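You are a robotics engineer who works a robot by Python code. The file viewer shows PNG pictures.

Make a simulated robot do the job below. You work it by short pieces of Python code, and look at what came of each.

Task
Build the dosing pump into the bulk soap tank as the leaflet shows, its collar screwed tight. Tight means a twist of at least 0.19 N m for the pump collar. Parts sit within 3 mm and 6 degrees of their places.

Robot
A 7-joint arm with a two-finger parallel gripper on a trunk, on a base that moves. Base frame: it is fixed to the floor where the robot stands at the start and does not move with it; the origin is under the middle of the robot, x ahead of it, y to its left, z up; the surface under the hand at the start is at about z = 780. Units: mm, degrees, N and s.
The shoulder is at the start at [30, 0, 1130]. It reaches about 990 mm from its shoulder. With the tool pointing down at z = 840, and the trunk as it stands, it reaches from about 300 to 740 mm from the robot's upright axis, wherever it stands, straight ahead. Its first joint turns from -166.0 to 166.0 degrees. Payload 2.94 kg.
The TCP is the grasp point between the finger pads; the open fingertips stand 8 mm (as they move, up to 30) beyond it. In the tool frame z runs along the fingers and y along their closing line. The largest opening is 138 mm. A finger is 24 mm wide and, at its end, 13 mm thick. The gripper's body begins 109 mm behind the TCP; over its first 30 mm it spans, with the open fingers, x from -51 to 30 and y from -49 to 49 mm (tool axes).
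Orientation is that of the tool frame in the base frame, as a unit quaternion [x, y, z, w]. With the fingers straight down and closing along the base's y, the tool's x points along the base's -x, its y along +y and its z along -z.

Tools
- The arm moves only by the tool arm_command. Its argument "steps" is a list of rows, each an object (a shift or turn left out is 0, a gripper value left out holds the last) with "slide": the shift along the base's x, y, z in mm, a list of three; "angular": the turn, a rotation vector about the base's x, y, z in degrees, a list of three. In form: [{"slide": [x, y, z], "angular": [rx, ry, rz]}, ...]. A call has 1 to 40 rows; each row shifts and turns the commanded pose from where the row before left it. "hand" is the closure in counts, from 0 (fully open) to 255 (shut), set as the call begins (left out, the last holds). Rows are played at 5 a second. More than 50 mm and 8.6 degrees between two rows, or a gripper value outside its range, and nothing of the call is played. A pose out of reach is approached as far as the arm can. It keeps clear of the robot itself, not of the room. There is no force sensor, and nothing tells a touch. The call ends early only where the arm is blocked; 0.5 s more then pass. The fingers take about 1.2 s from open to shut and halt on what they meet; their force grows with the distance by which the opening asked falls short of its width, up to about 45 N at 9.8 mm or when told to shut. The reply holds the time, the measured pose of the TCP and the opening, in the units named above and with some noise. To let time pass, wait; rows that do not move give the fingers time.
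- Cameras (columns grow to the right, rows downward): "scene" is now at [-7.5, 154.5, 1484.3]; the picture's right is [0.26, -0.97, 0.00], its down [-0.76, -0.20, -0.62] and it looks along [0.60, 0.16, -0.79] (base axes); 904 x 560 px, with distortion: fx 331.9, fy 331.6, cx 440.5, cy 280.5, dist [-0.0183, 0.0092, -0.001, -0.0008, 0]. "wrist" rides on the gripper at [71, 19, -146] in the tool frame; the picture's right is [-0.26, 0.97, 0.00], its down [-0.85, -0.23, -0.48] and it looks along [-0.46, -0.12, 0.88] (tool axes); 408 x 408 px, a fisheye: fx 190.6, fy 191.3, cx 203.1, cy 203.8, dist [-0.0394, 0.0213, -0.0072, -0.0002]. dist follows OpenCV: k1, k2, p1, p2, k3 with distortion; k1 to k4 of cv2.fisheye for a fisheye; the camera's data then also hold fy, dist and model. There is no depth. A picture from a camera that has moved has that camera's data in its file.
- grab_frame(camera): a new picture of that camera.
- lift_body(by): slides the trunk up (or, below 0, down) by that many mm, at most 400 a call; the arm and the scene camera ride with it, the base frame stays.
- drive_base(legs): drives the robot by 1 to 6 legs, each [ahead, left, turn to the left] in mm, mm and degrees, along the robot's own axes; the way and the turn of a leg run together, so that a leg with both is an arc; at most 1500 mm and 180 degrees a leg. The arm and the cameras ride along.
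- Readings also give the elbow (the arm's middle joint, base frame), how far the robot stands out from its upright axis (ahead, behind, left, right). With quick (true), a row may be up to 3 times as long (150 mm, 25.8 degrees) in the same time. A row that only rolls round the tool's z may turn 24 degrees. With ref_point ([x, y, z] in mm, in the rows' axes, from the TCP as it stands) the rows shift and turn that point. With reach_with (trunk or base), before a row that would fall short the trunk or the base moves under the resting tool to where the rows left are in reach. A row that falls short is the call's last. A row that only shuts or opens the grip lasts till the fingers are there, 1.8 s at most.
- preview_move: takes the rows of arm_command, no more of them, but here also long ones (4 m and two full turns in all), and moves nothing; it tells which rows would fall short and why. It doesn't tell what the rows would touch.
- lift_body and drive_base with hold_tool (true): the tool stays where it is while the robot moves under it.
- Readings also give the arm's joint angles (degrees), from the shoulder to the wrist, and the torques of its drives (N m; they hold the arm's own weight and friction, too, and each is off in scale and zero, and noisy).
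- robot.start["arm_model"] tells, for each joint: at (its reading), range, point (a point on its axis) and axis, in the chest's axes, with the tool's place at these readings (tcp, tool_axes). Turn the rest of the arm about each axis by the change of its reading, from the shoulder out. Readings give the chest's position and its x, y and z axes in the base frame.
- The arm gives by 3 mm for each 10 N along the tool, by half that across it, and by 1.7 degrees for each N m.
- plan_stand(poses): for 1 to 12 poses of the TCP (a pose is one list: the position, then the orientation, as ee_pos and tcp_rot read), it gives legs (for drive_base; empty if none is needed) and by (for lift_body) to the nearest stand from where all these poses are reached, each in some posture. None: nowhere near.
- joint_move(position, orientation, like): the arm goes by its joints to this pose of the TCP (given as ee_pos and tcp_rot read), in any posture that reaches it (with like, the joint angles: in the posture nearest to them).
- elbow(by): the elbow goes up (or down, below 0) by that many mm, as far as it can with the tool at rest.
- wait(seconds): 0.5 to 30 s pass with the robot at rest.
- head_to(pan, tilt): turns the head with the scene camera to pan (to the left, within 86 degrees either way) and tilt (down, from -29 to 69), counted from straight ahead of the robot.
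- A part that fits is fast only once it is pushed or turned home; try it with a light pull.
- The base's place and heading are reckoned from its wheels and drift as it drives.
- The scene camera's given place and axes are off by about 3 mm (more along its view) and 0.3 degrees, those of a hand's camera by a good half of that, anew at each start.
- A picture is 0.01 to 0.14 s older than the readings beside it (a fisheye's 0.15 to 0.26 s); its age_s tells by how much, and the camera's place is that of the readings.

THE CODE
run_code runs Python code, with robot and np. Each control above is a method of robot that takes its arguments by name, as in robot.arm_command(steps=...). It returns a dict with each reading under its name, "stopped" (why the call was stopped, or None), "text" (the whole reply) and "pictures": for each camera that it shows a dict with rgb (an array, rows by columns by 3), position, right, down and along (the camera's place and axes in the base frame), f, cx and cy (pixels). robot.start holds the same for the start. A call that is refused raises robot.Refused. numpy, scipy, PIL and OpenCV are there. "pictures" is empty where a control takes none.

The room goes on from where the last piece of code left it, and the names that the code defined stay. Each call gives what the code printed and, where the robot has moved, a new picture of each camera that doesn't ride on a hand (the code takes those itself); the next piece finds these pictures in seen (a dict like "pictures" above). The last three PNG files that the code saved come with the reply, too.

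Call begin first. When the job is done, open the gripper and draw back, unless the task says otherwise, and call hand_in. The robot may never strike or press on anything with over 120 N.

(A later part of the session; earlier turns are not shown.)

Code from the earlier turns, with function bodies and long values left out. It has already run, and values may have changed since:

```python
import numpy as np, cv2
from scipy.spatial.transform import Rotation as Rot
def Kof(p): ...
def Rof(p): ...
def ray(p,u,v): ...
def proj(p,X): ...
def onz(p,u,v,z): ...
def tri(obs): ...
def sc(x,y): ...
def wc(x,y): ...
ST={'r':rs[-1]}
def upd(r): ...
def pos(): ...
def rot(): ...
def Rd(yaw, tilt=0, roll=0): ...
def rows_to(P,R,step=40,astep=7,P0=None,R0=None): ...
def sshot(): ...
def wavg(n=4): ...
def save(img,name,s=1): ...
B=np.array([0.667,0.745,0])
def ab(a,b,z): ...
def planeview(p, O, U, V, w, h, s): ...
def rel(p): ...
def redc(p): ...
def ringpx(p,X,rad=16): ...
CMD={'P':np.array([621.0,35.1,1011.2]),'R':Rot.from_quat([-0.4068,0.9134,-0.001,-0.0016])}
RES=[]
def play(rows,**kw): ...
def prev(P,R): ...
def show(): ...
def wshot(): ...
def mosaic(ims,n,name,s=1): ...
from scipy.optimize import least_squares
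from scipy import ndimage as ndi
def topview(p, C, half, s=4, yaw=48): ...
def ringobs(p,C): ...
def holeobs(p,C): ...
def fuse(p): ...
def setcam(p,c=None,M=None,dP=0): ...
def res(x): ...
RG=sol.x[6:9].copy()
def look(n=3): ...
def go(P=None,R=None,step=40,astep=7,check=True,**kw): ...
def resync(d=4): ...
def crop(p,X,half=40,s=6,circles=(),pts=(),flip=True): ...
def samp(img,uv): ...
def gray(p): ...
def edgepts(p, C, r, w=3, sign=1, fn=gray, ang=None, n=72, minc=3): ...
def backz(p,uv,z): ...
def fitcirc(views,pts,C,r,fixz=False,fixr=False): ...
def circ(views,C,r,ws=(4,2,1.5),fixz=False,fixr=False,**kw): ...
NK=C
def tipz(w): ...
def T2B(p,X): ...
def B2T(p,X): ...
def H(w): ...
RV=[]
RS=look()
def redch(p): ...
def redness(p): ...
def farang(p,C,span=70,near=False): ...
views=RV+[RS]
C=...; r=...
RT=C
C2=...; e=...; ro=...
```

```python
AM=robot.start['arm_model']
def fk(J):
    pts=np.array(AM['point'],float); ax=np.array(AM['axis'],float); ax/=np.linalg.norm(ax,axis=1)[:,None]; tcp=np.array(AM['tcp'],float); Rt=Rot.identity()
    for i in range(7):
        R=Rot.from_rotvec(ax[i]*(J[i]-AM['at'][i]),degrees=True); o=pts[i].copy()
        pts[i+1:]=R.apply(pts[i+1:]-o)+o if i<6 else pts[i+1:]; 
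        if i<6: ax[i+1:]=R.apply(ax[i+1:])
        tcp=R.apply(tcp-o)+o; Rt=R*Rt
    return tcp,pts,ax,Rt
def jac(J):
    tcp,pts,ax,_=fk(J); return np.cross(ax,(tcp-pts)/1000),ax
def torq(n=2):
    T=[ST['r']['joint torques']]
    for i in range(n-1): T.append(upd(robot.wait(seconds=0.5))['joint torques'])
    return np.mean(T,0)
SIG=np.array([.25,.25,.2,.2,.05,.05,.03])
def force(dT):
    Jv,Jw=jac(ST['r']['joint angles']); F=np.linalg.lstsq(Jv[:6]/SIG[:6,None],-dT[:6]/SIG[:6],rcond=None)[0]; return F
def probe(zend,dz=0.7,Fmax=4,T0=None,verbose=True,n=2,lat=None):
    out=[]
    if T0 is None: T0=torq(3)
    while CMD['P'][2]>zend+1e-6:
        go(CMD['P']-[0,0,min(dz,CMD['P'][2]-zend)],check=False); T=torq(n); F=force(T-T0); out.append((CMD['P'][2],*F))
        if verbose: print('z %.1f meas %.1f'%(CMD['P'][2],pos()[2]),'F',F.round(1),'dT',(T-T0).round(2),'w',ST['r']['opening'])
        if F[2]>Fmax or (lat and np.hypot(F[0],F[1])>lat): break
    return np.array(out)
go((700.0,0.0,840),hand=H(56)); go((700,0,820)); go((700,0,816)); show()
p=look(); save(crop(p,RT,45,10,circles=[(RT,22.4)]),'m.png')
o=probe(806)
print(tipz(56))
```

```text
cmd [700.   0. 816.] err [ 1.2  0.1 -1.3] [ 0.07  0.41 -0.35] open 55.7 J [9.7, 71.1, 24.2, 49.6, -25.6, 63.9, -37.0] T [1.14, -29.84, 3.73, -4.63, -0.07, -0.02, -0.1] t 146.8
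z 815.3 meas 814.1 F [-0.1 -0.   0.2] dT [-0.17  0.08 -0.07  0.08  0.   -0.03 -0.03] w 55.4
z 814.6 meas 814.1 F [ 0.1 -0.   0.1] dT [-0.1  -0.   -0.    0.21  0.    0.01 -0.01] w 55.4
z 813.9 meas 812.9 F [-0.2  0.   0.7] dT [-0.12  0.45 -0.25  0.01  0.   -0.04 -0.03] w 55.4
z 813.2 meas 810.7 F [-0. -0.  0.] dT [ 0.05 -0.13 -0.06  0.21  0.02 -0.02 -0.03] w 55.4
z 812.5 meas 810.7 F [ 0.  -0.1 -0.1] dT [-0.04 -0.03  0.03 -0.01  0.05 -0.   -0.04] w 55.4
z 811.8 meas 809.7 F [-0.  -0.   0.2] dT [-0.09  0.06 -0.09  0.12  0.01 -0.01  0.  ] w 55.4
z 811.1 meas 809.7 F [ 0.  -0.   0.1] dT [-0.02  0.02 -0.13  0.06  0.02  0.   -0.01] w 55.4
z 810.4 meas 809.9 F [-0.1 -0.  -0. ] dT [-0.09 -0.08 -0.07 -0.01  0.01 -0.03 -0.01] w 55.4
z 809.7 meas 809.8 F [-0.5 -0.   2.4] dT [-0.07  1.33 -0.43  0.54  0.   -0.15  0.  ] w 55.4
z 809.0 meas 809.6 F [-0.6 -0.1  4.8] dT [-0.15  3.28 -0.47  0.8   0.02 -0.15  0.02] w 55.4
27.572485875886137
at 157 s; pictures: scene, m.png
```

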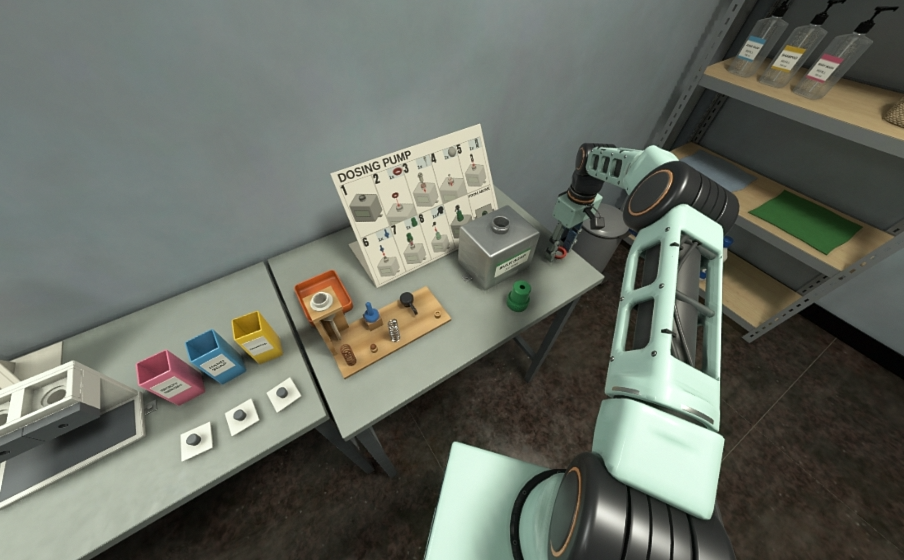

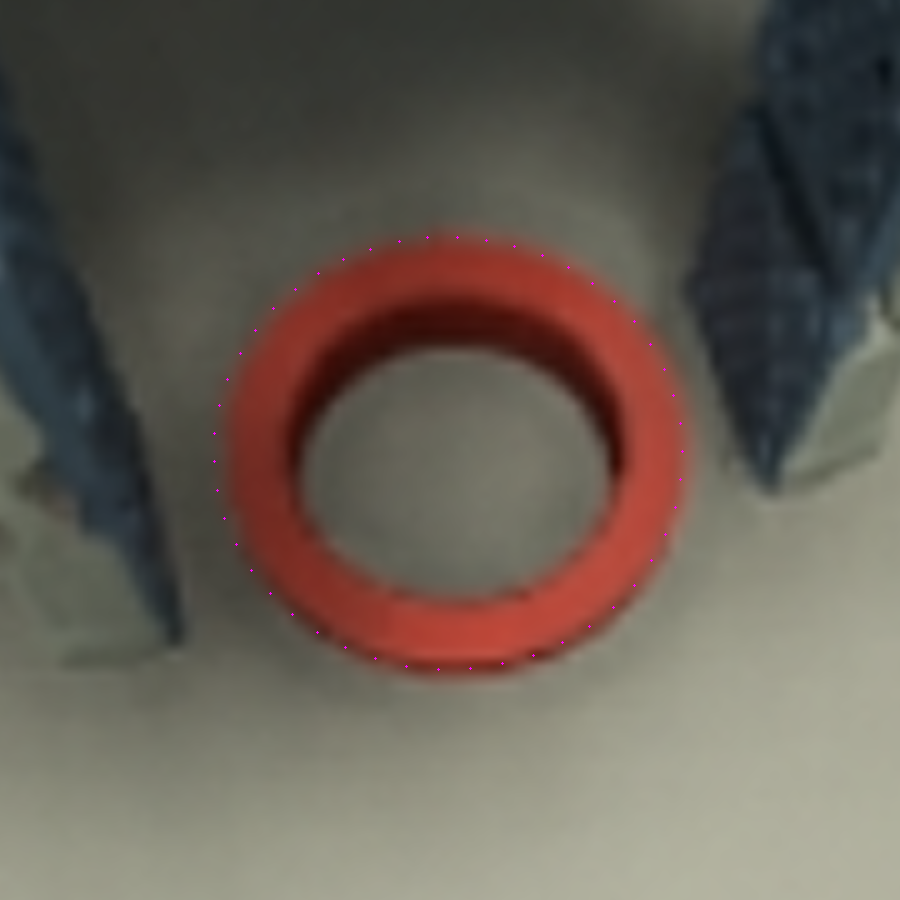

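```python
go((700.2,-0.2,821)); go((700.2,-0.2,815.7))
go(hand=H(48)); upd(robot.wait(seconds=0.8)); show()
go(hand=H(40.5)); upd(robot.wait(seconds=1.0)); show()
p0=look()
go((700.2,-0.2,830),step=8); go((700.2,-0.2,870),step=20); p=look(); show()
Xt=np.array([0,0,28.75-5.6])
mosaic([crop(q,T2B(q,Xt),40,9,circles=[(T2B(q,Xt),22.3),(T2B(q,Xt),15.6)]) for q in (p0,p)],2,'m.png')
for q in (p0,p):
    C=T2B(q,Xt); r=15.6
    for w in (2,1.5):
        pts=[np.r_[edgepts(q,C,r,w,1,redch,farang(q,C,80)),edgepts(q,C,r,w,1,redness,farang(q,C,60,True))]]
        C,r,e=fitcirc([q],pts,C,r,fixz=True)
    print(B2T(q,C),r,e)
```

```text
cmd [700.2  -0.2 815.7] err [-0.1  0.8 -1.8] [-0.08  0.47 -0.35] open 47.6 J [9.7, 71.3, 24.1, 49.3, -25.5, 63.9, -37.2] T [1.28, -29.07, 4.17, -4.71, -0.05, 0.09, -0.08] t 160.2
cmd [700.2  -0.2 815.7] err [-0.1  0.8 -1.8] [-0.08  0.47 -0.35] open 43.9 J [9.7, 71.3, 24.1, 49.3, -25.5, 63.9, -37.2] T [0.99, -29.58, 3.78, -4.68, -0.02, 0.08, -0.1] t 161.7
cmd [700.2  -0.2 870. ] err [-1.1  1.6 -1.8] [-0.08  0.47 -0.35] open 43.9 J [10.0, 66.2, 24.6, 50.4, -24.3, 67.9, -37.4] T [1.14, -28.7, 3.68, -5.19, -0.03, 0.09, -0.1] t 164.5
[-0.461 -0.062 23.147] 15.999005327974134 0.10240137488042045
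[-0.34   0.004 23.148] 15.932686332511711 0.10298079775541336
at 164 s; pictures: scene, m.png
```

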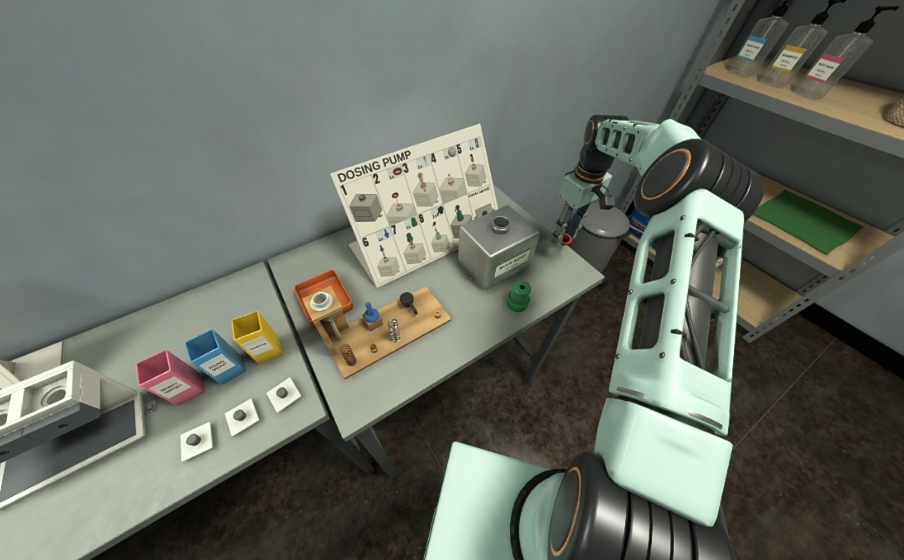

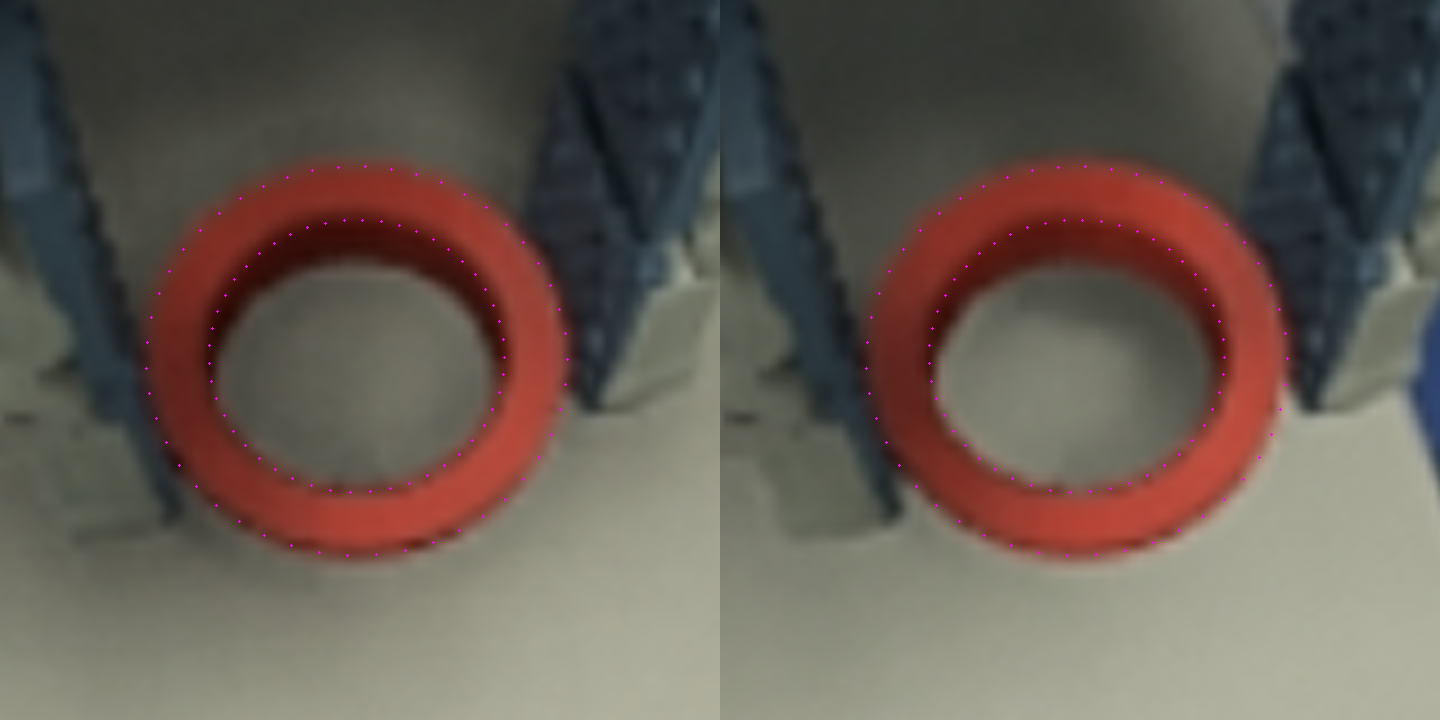

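```python
go((700.2,-0.2,1010))
go((NK[0],NK[1],1010)); 
def stat(p): print('fused',p['fP'].round(2),'dcmd',(p['fP']-p['cP']).round(2),'tilt',(p['fR']*p['cR'].inv()).as_rotvec(degrees=True).round(2))
go(NK*[1,1,0]+[0,0,1000]+25*B); p1=look(); stat(p1)
go(NK*[1,1,0]+[0,0,1000]); p2=look(); stat(p2)
go(NK*[1,1,0]+[0,0,976]); p3=look(); stat(p3); show()
for q in (p1,p2):
    print(circ([q],NK,19.2,ws=(2,1.5),fixz=True,fixr=True,ang=farang(q,NK,80,True)))
mosaic([crop(q,NK,45,6,circles=[(NK,19.2),(NK,22,(0,255,0))]) for q in (p1,p2,p3)],3,'m.png')
```

```text
fused [633.42 190.67 998.89] dcmd [ 0.91 -0.02 -1.11] tilt [ 0.09  0.31 -0.29]
fused [617.46 172.06 999.37] dcmd [ 1.63 -0.   -0.63] tilt [ 0.12  0.23 -0.25]
fused [616.82 171.58 974.92] dcmd [ 0.99 -0.49 -1.08] tilt [ 0.14  0.22 -0.31]
cmd [615.8 172.1 976. ] err [ 2.3 -1.1 -2.6] [ 0.16  0.2  -0.2 ] open 42.3 J [-0.5, 48.2, 28.3, 69.1, -22.2, 68.1, -18.7] T [1.2, -25.8, 4.27, -5.19, 0.02, 0.1, -0.08] t 170.6
(array([614.857, 171.971, 937.133]), 19.2, np.float64(0.09452035840151751))
(array([614.596, 171.532, 937.133]), 19.2, np.float64(0.1260130749771644))
at 171 s; pictures: scene, m.png
```

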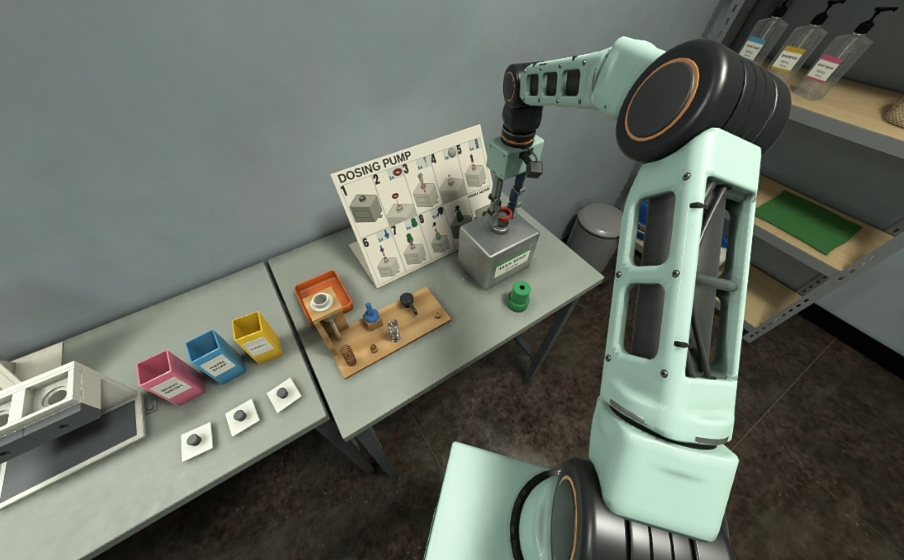

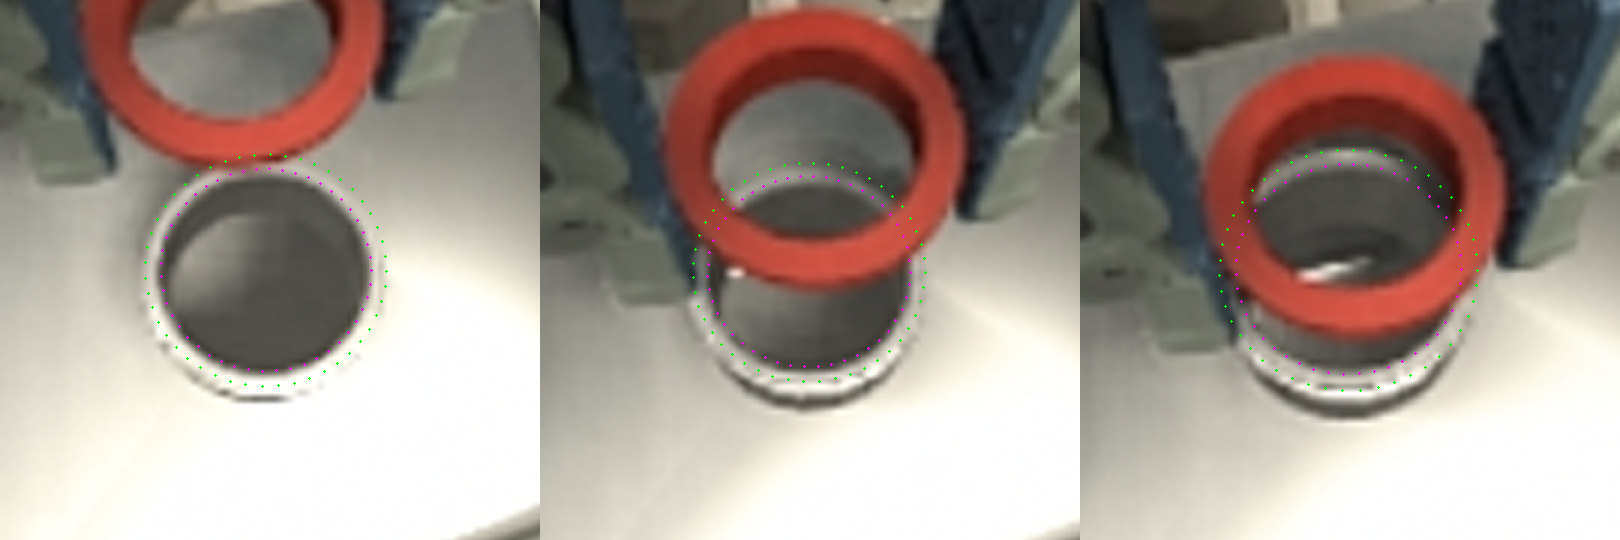

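```python
def ring_in(q,zt=23.15):
    C=T2B(q,[0,0,zt]); r=15.8
    for w in (2,1.5):
        pts=[np.r_[edgepts(q,C,r,w,1,redch,farang(q,C,80)),edgepts(q,C,r,w,1,redness,farang(q,C,60,True))]]
        C,r,e=fitcirc([q],pts,C,r,fixz=True)
    return C,r,e
def neck_in(q,bad=None,C=None,fixr=False):
    C=NK.copy() if C is None else C; r=19.2
    for w in (2.5,1.5):
        uv=edgepts(q,C,r,w,1,gray,n=120,minc=8)
        if bad is not None: uv=uv[~bad[np.round(uv[:,1]).astype(int),np.round(uv[:,0]).astype(int)]]
        C,r,e=fitcirc([q],[uv],C,r,fixz=True,fixr=fixr)
    return C,r,e,len(uv)
for q in (p1,p2,p3):
    bad=ndi.binary_dilation(redness(q)>25,iterations=2)
    Cn=neck_in(q,bad); Cr=ring_in(q); print(Cn,Cr,B2T(q,Cr[0]),'neck-ring',(Cn[0]-Cr[0]).round(2))
print(np.array(RES)[-30:].round(1))
```

```text
(array([614.949, 171.931, 937.133]), np.float64(19.26898115643343), np.float64(0.10505014432594173), 106) (array([634.224, 191.768, 975.741]), np.float64(14.382128756128761), np.float64(0.09964644162932323)) [-1.413  0.027 23.147] neck-ring [-19.28 -19.84 -38.61]
(array([614.591, 171.44 , 937.133]), np.float64(19.18205371561204), np.float64(0.1922834165153091), 87) (array([618.776, 173.023, 976.222]), np.float64(14.302855466428321), np.float64(0.09192766405164043)) [-1.619 -0.426 23.146] neck-ring [ -4.18  -1.58 -39.09]
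(array([615.465, 172.34 , 937.133]), np.float64(19.006696239970715), np.float64(0.13074518083447018), 65) (array([618.548, 172.851, 951.767]), np.float64(14.598799672051971), np.float64(0.08490476686823278)) [-2.123 -0.523 23.146] neck-ring [ -3.08  -0.51 -14.63]
[[ 700.5    0.2  850.    -0.8   -0.7   -1.4    0.3    0.2   -0.4]
 [ 700.5    0.2  880.    -1.5    0.6   -1.2    0.3    0.2   -0.4]
 [ 683.8  -18.4  860.    -0.1    0.6    0.1    0.3    0.2   -0.1]
 [ 683.8  -18.4  835.    -1.3    0.2   -0.8    0.     0.5    0. ]
 [ 683.8  -18.4  860.     1.    -0.9   -2.5    0.2    0.2   -0.3]
 [ 700.5    0.2  880.    -0.4   -0.1   -0.3    0.1    0.4   -0.4]
 [ 700.     0.   840.    -0.6   -0.5   -0.6    0.1    0.4   -0.4]
 [ 700.     0.   820.    -1.7    1.9   -0.7    0.1    0.4   -0.4]
 [ 700.     0.   816.     1.2    0.1   -1.3    0.1    0.4   -0.4]
 [ 700.     0.   815.3   -0.7    1.7   -1.3    0.1    0.4   -0.4]
 [ 700.     0.   814.6   -0.6    1.7   -0.5    0.1    0.4   -0.4]
 [ 700.     0.   813.9    0.8    2.2   -0.7    0.1    0.4   -0.4]
 [ 700.     0.   813.2   -0.1    0.1   -2.7    0.1    0.4   -0.4]
 [ 700.     0.   812.5   -0.1    0.1   -1.8    0.1    0.4   -0.4]
 [ 700.     0.   811.8    0.6    0.4   -2.2    0.1    0.4   -0.4]
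 [ 700.     0.   811.1    0.7    0.4   -1.4    0.1    0.4   -0.4]
 [ 700.     0.   810.4   -0.4   -0.1   -0.5    0.1    0.4   -0.4]
 [ 700.     0.   809.7   -0.3   -0.1    0.1    0.1    0.4   -0.4]
 [ 700.     0.   809.    -0.3   -0.1    0.7   -0.1    0.2   -0.4]
 [ 700.2   -0.2  821.    -0.2    0.6   -1.8   -0.1    0.5   -0.4]
 [ 700.2   -0.2  815.7    0.     0.9   -1.7   -0.1    0.5   -0.4]
 [ 700.2   -0.2  815.7   -0.1    0.8   -1.8   -0.1    0.5   -0.4]
 [ 700.2   -0.2  815.7   -0.1    0.8   -1.8   -0.1    0.5   -0.4]
 [ 700.2   -0.2  830.    -0.3    1.    -0.9   -0.1    0.5   -0.4]
 [ 700.2   -0.2  870.    -1.     1.7   -1.7   -0.1    0.5   -0.4]
 [ 700.2   -0.2 1010.     1.2   -0.9   -1.9   -0.1    0.5   -0.2]
 [ 615.8  172.1 1010.     2.7   -0.3   -4.2   -0.3    0.4   -0.2]
 [ 632.5  190.7 1000.     1.4    0.5   -2.4   -0.     0.4   -0.2]
 [ 615.8  172.1 1000.     3.9    0.1   -2.9    0.1    0.    -0.2]
 [ 615.8  172.1  976.     2.1   -1.    -2.7    0.2    0.2   -0.2]]
at 171 s; pictures: none, as the robot has not moved
```

```python
Xt=np.array([-0.35,0,23.15])
mosaic([crop(q,T2B(q,Xt),36,10,circles=[(T2B(q,Xt),22.4),(T2B(q,Xt),15.9)]) for q in (p,p1,p2,p3)],2,'m.png')
```

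```text
at 171 s; pictures: m.png
```

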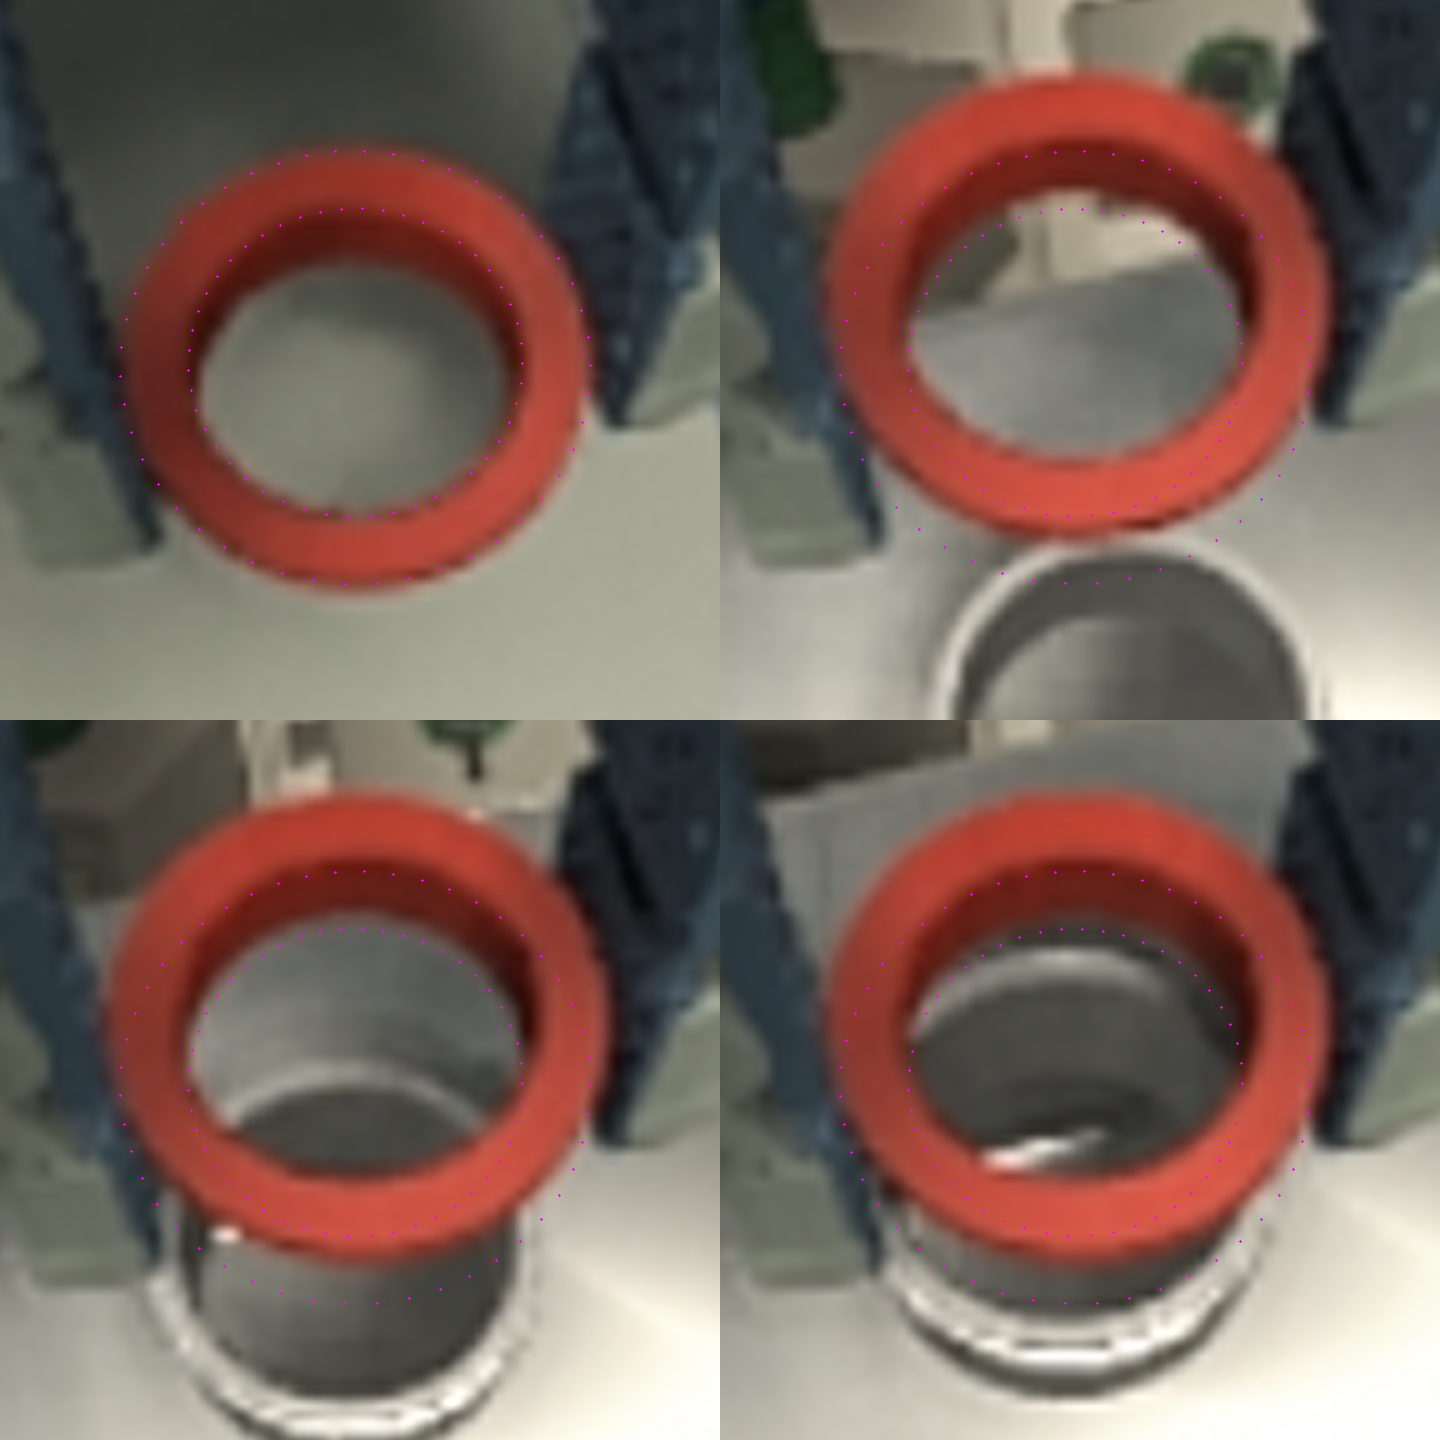

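```python
go(CMD['P']+[0,0,20]); q=look(); print(ST['r']['text'])
def fitcirc3(q,sets,C,nrm=(0,0)):
    # sets: list of (uv, radius, axial offset); returns centre and tilt
    rays=[np.array([ray(q,u,v) for u,v in uv]) for uv,_,_ in sets]
    def f(x):
        n=np.array([x[3],x[4],1.]); n/=np.linalg.norm(n); o=[]
        for d,(uv,r,h) in zip(rays,sets):
            c=x[:3]+h*n; X=q['position']+d*(((c-q['position'])@n)/(d@n))[:,None]; o.append(np.linalg.norm(X-c,axis=1)-r)
        return np.concatenate(o)
    s=least_squares(f,np.r_[C,nrm],loss='soft_l1',f_scale=0.3,x_scale=[1,1,1,.05,.05]); return s.x[:3],np.degrees(s.x[3:]),np.median(np.abs(s.fun))
def ringpose(q,C):
    for w in (3,2,1.5):
        a=np.r_[edgepts(q,C,15.9,w,1,redch,farang(q,C,70)),edgepts(q,C,15.9,w,1,redness,farang(q,C,60,True))]
        b=edgepts(q,C,22.6,w,-1,redness,farang(q,C,100))
        C,t,e=fitcirc3(q,[(a,15.9,0),(b,22.7,0)],C)
    return C,t,e
for k,z0 in ((p0,23),(p,23),(p1,10),(p2,10),(p3,10),(q,10)):
    C,t,e=ringpose(k,T2B(k,[0,0,z0])); print(B2T(k,C).round(2),t.round(1),e.round(2))
s=sshot(); save(crop(s,CMD['P'],50,10,flip=False),'m.png')
```

```text
clock: 171.7
ee_pos: [617.7, 172.1, 993.4]
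tcp_rot: [-0.405, 0.914, 0.002, -0.001]
opening: 42.3
joint angles: [-0.7, 47.1, 28.6, 67.7, -21.6, 70.5, -19.1]
joint torques: [1.02, -25.06, 4.2, -5.27, -0.03, 0.03, -0.07]
elbow: [314.1, 20.8, 1353.5]
trunk travel left (down, up): [-349.0, 104.0]
robot x, y, heading: [-1.7, -1.9, -0.3]
stands out: [673.0, 283.0, 283.0, 283.0]
chest position: [1.3, 1.1, 1130.7]
chest axes: [[1.0, 0.0, 0.0], [0.0, 1.0, 0.0], [0.0, 0.0, 1.0]]
head pan, tilt: [15.1, 51.9]
[-0.8  -0.21 24.3 ] [-0.4 -1. ] 0.16
[-0.79 -0.17 24.45] [-0.7 -0.4] 0.14
[-0.9  -0.27  9.99] [-0.6 -0. ] 0.09
[-0.92 -0.25 10.03] [-0.5 -0.2] 0.12
[-1.07 -0.27 10.3 ] [-0.9  0.2] 0.09
[-0.91 -0.22  9.95] [-0.5  0. ] 0.09
at 172 s; pictures: scene, m.png
```

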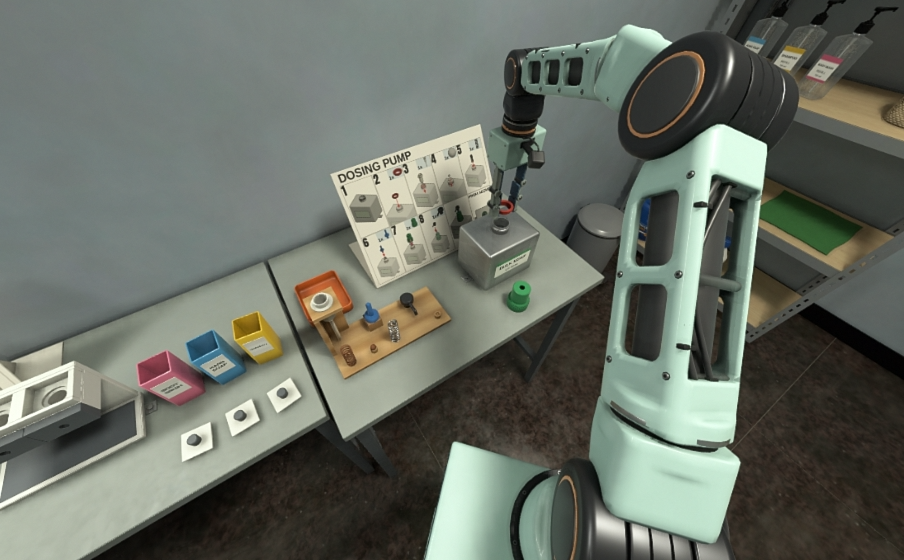

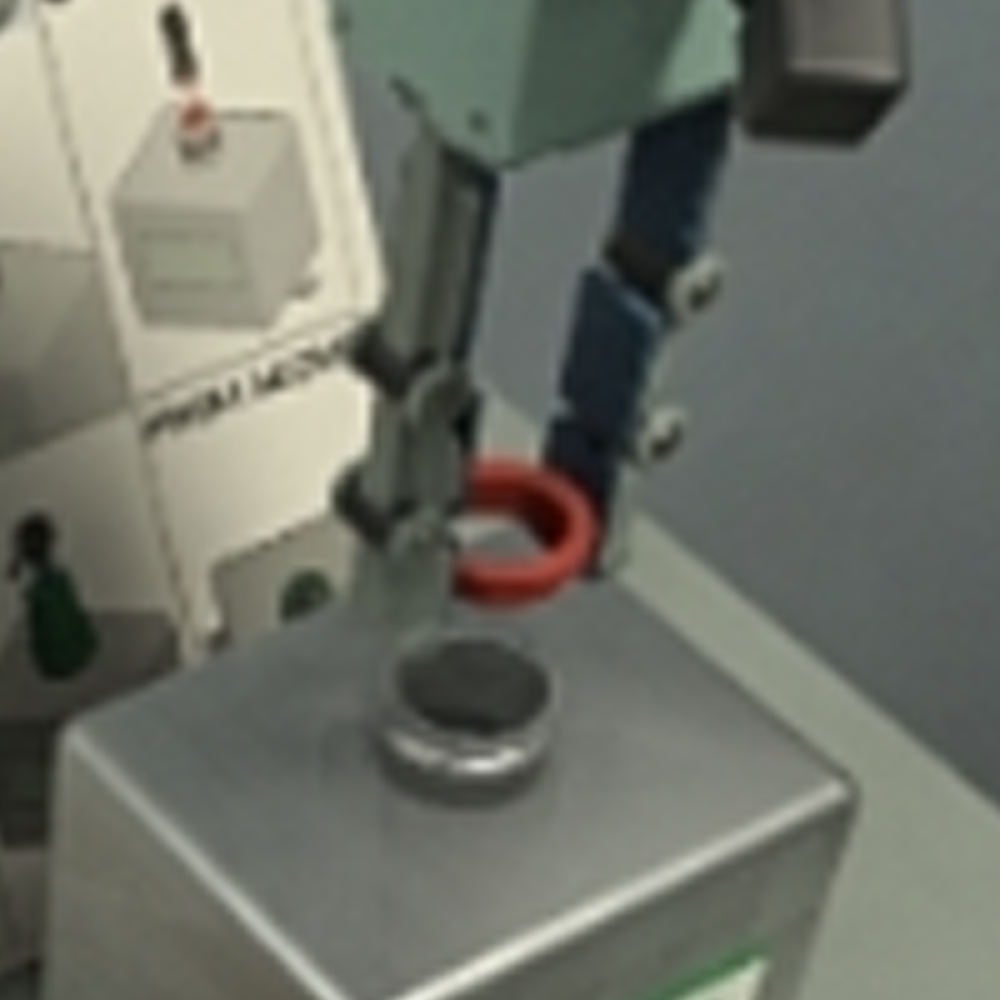

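```python
def fingermask(q,w):
    m=np.zeros((408,408),np.uint8); tz=tipz(w)
    for s in (-1,1):
        X=np.array([[x,s*y,z] for x in(-13,13) for y in (w/2-1,w/2+16) for z in (-40,tz+1)])
        cv2.fillConvexPoly(m,cv2.convexHull(proj(q,T2B(q,X)).round().astype(np.int32)),1)
    return m>0
def ringoff():
    q=look(); bad=ndi.binary_dilation((redness(q)>25)|fingermask(q,42.5),iterations=2)
    Cn=neck_in(q,bad); Cr=ringpose(q,T2B(q,[-0.9,-0.25,10])); d=(Cn[0]-Cr[0]); print('neck',Cn,'ring',B2T(q,Cr[0]).round(2),Cr[1].round(1),'off',d.round(2)); return q,d
go(NK*[1,1,0]+[0,0,985]); q,d=ringoff()
go(CMD['P']+[d[0],d[1],-8]); q,d=ringoff()
go(CMD['P']+[d[0],d[1],-6]); q,d=ringoff(); show()
save(crop(q,NK,40,10,circles=[(NK,19.2)]),'m.png')
```

```text
neck (array([615.075, 172.052, 937.133]), np.float64(19.17957730826649), np.float64(0.20285830541584993), 70) ring [-0.93 -0.24  9.97] [-0.6  0.1] off [ -1.84  -1.16 -36.77]
neck (array([615.071, 172.257, 937.133]), np.float64(18.756452350378982), np.float64(0.22627734644524722), 51) ring [-0.87 -0.19  9.87] [-0.5  0.4] off [ -0.05   0.67 -29.64]
neck (array([614.484, 172.059, 937.133]), np.float64(18.56186694362591), np.float64(0.23888157029986345), 24) ring [-1.   -0.24 10.12] [-0.7  0.2] off [ -0.32  -0.34 -22.93]
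cmd [613.9 171.6 971. ] err [ 0.4  0.  -2. ] [ 0.16  0.2  -0.2 ] open 42.3 J [-0.7, 48.0, 27.9, 70.2, -22.0, 67.2, -18.5] T [1.08, -25.29, 4.23, -4.81, -0.02, 0.04, -0.11] t 175.0
at 175 s; pictures: scene, m.png
```

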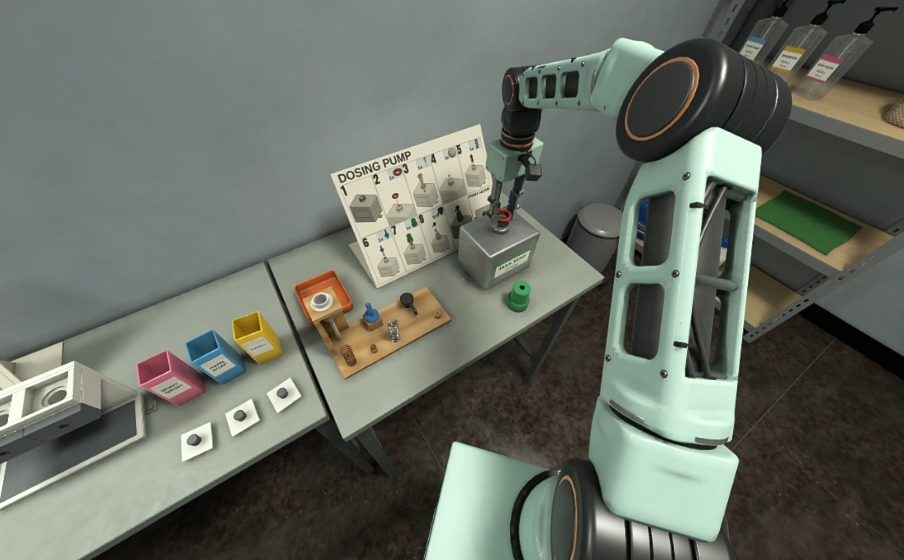

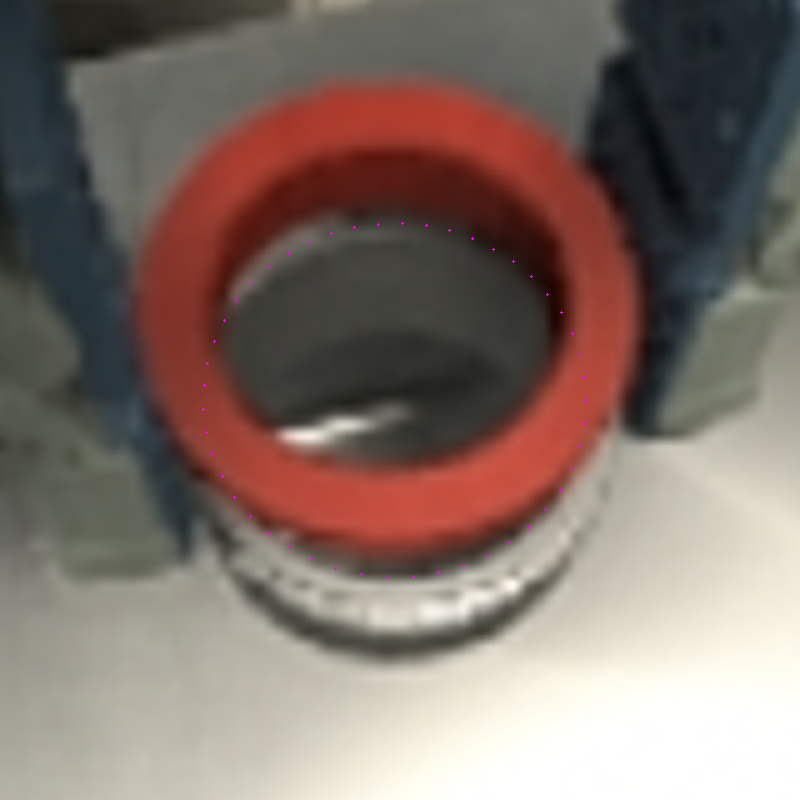

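```python
go(CMD['P']+[-0.1,-0.1,-1])
o=probe(951,dz=0.8,Fmax=2.0)
q=look(); C,t,e=ringpose(q,T2B(q,[-0.9,-0.25,10])); print(B2T(q,C),t,C)
save(crop(q,NK,40,10,circles=[(NK,19.2)]),'m.png')
```

```text
z 969.2 meas 967.9 F [-0.2  0.1  0.1] dT [ 0.16 -0.06 -0.12  0.07 -0.04 -0.04  0.01] w 42.3
z 968.4 meas 966.9 F [ 0.   0.  -0.3] dT [-0.05 -0.09  0.09 -0.13 -0.01  0.02  0.01] w 42.3
z 967.6 meas 966.6 F [ 0.2 -0.1  1.2] dT [ 0.11  1.   -0.04  0.1   0.06  0.05 -0.02] w 42.3
z 966.8 meas 966.6 F [1.9 0.2 2.6] dT [ 0.08  2.02 -0.1   1.4   0.22  0.48  0.06] w 42.3
[-1.108 -0.265 10.259] [-1.049  0.192] [615.225 171.884 956.503]
at 181 s; pictures: scene, m.png
```

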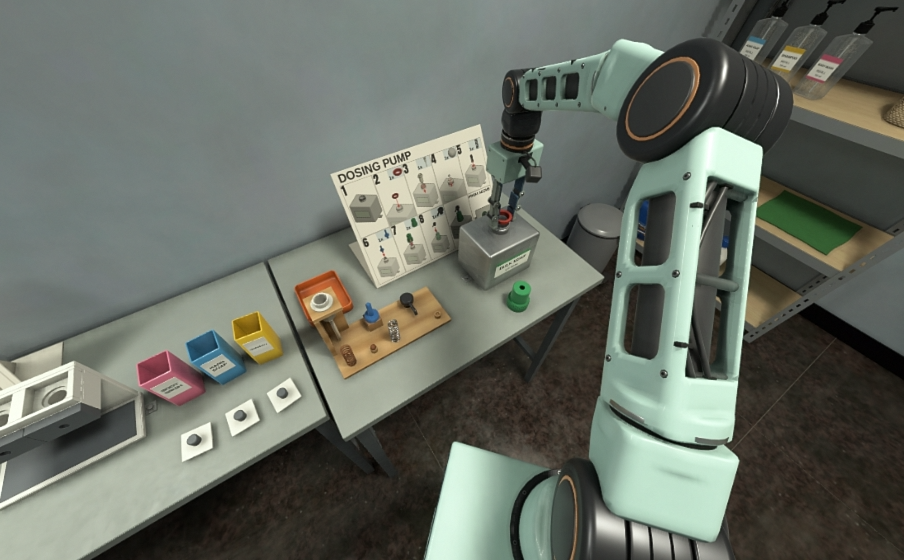

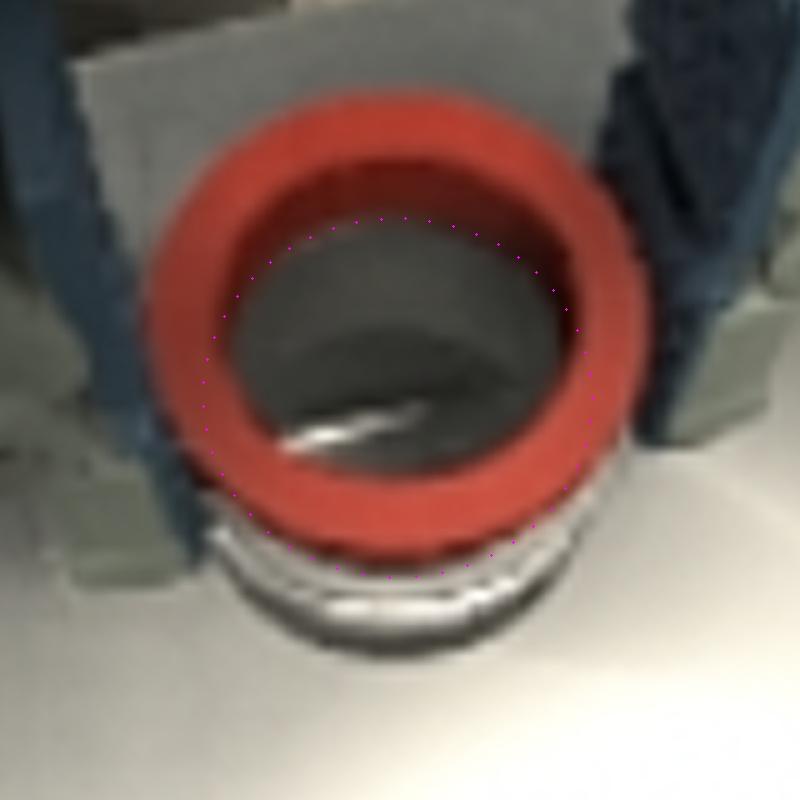

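```python
go(CMD['P']+[0,0,1.6]); upd(robot.wait(seconds=0.5))
go(hand=H(47.5)); upd(robot.wait(seconds=1.0)); show()
q=look(); q1=q
go(hand=H(60)); upd(robot.wait(seconds=0.6)); go(CMD['P']+[0,0,15]); q=look(); show()
C,t,e=ringpose(q,NK+[0,0,4]); print(C,t,e)
mosaic([crop(k,NK,40,10,circles=[(NK+[0,0,4],22.6),(NK+[0,0,4],15.9)]) for k in (q1,q)],2,'m.png')
```

```text
cmd [613.8 171.5 968.4] err [-0.2  0.3 -1.4] [ 0.16  0.2  -0.2 ] open 47.8 J [-0.6, 48.0, 27.9, 70.7, -22.0, 66.8, -18.5] T [1.25, -25.35, 4.32, -5.0, -0.01, 0.08, -0.12] t 183.6
cmd [613.8 171.5 983.4] err [-0.3 -1.  -2.4] [ 0.16  0.2  -0.2 ] open 60.4 J [0.3, 47.3, 29.7, 69.7, -22.7, 68.9, -18.2] T [1.03, -24.81, 4.42, -5.17, 0.02, 0.07, -0.1] t 186.4
[617.306 172.79  938.35 ] [-1.303 -0.416] 0.10834674449828086
at 186 s; pictures: scene, m.png
```

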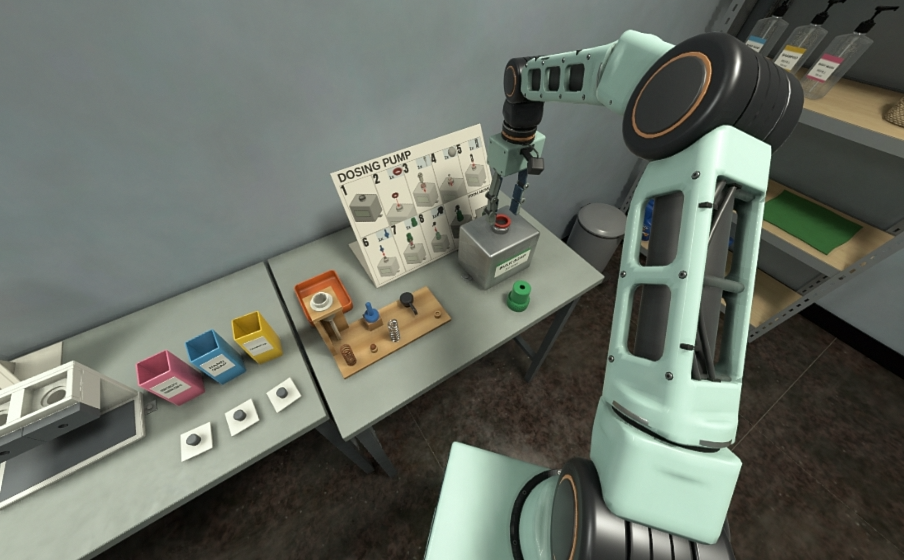

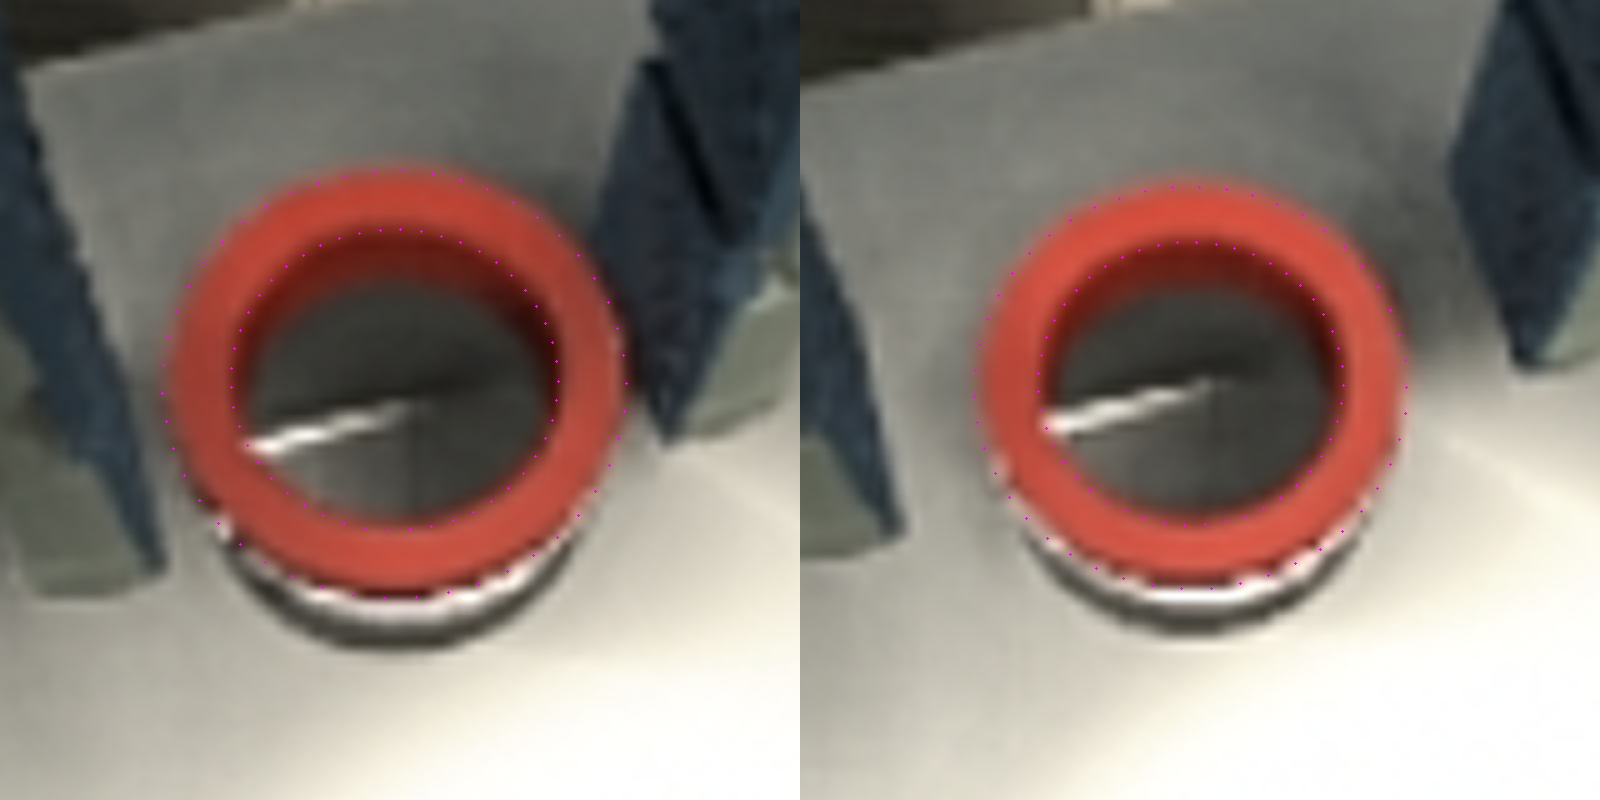

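```python
go((614.3,171.8,984),hand=H(32)); upd(robot.wait(seconds=0.6)); go((614.3,171.8,976))
o=probe(966,dz=0.8,Fmax=8)
go((614.3,171.8,1000),hand=H(32)); go(hand=0); 
go((NK[0]-25*B[0],NK[1]-25*B[1],980),Rd(48,45)); q=look()
save(crop(q,NK,36,12,circles=[(NK+[0,0,4],22.5),(NK+[0,0,0],22.5,(0,255,0))]),'m.png')
go((NK[0],NK[1],1030),Rd(48))
```

```text
z 975.2 meas 973.7 F [-0.1 -0.1  0.1] dT [-0.18  0.07  0.06 -0.05 -0.01 -0.04  0.02] w 32.1
z 974.4 meas 971.6 F [-0.1 -0.   0.2] dT [-0.2   0.16 -0.08 -0.05 -0.02 -0.01  0.02] w 32.1
z 973.6 meas 971.7 F [0.1 0.  0.2] dT [ 0.05  0.16 -0.02  0.06  0.02  0.03  0.02] w 32.1
z 972.8 meas 971.8 F [ 0.  -0.  -0.2] dT [-0.12 -0.09  0.13 -0.01 -0.    0.01  0.  ] w 32.1
z 972.0 meas 970.2 F [ 0.  -0.   0.5] dT [-0.12  0.35  0.02  0.13 -0.02  0.01  0.  ] w 32.1
z 971.2 meas 970.2 F [-0.1  0.   2.8] dT [-0.06  1.56 -0.49  0.79 -0.02 -0.03  0.03] w 32.1
z 970.4 meas 970.1 F [-0.  -0.1  4.7] dT [-0.13  2.94 -0.65  1.15  0.02  0.    0.02] w 32.1
z 969.6 meas 970.1 F [-0.2 -0.1  7. ] dT [-0.13  4.48 -0.93  1.55  0.02 -0.02  0.02] w 32.1
z 968.8 meas 970.1 F [-0.5 -0.3  8.8] dT [-0.02  5.69 -1.25  1.74  0.06 -0.11  0.01] w 32.1
at 204 s; pictures: scene, m.png
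```

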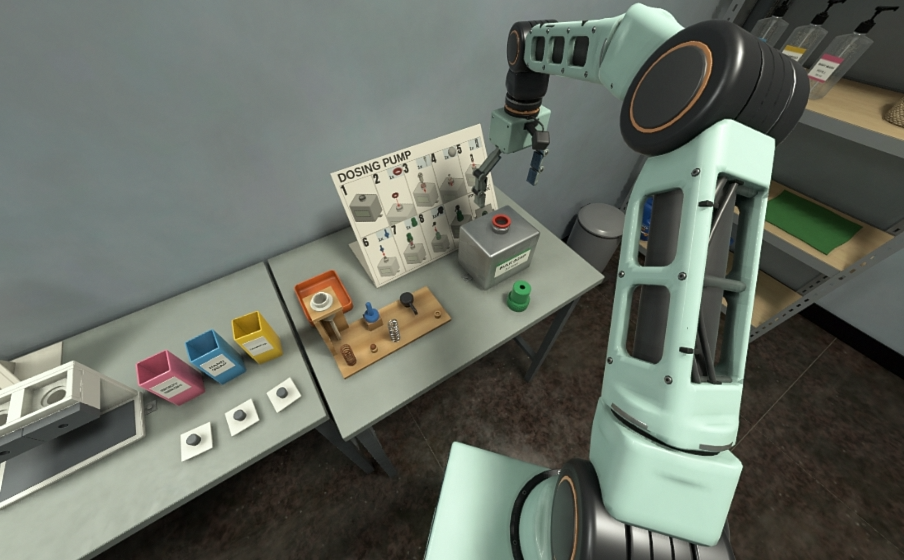

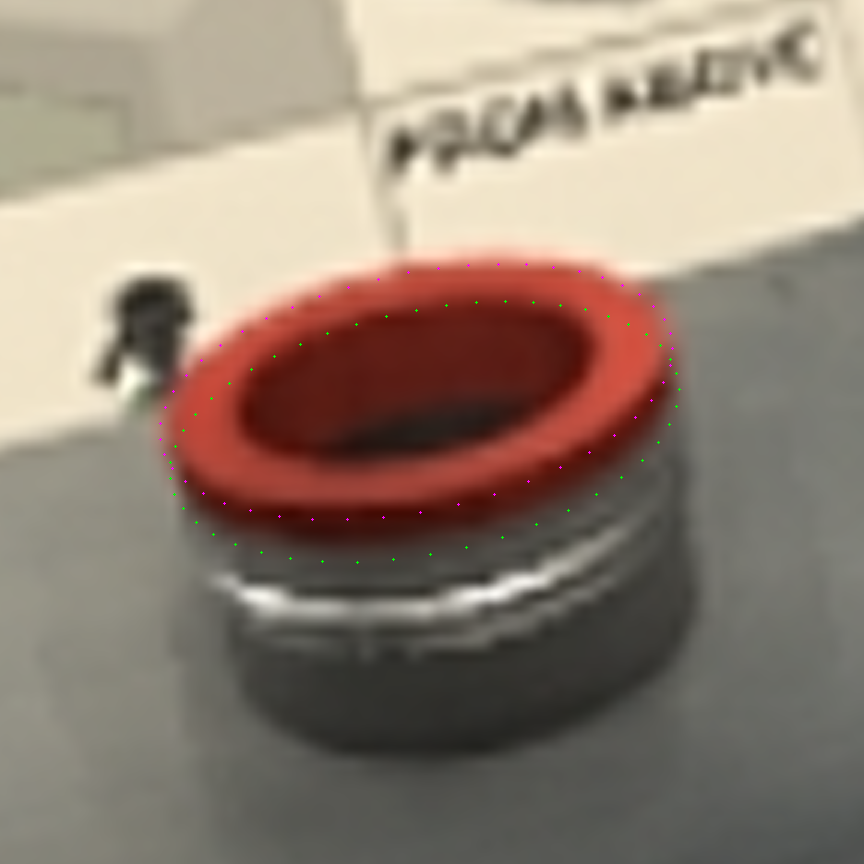

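```python
BD=np.array([282.,467.,965.])
go((450,330,1060),Rd(48)); go((BD[0],BD[1],1060),Rd(48))
BV=[]
for yaw in (48,110,150,0,-30):
    go((BD[0],BD[1],1010),Rd(yaw)); BV.append(look()); show()
go((BD[0],BD[1],1030),Rd(48))
mosaic([crop(p,BD,48,5) for p in BV],3,'m.png')
```

```text
WARN off by [ 2.4  3.  -3.6]
WARN off by [-0.9 -1.7 -5.3]
cmd [ 282.  467. 1010.] err [ 0.  -1.2 -0.7] [ 0.12  0.3  -0.35] open 137.6 J [-37.3, 33.9, 34.4, 90.0, -20.5, 62.5, 28.9] T [1.23, -21.07, 4.34, -4.82, -0.01, 0.1, -0.11] t 208.7
cmd [ 282.  467. 1010.] err [ 0.2  0.  -1.3] [ 0.07  0.09 -0.21] open 137.6 J [-28.8, 38.7, 48.6, 89.6, -30.7, 66.0, -25.8] T [1.12, -20.36, 6.1, -4.59, 0.0, 0.05, -0.07] t 211.3
cmd [ 282.  467. 1010.] err [ 0.8 -0.5 -2.4] [-0.22  0.06 -0.38] open 137.6 J [-24.1, 42.8, 57.4, 89.5, -37.8, 69.0, -61.0] T [1.03, -20.29, 7.06, -4.12, 0.0, 0.08, -0.06] t 213.4
cmd [ 282.  467. 1010.] err [ 1.   0.1 -2.5] [ 0.23  0.23 -0.57] open 137.6 J [-44.4, 31.9, 23.9, 89.7, -13.9, 61.3, 72.3] T [1.24, -20.8, 3.13, -5.2, -0.03, 0.01, -0.09] t 218.7
cmd [ 282.  467. 1010.] err [-0.2  0.5 -1.4] [ 0.42  0.24 -0.16] open 137.6 J [-49.2, 30.8, 17.2, 89.8, -9.7, 60.6, 99.0] T [1.37, -21.07, 2.37, -5.12, -0.03, -0.01, -0.13] t 220.5
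at 223 s; pictures: scene, m.png
```

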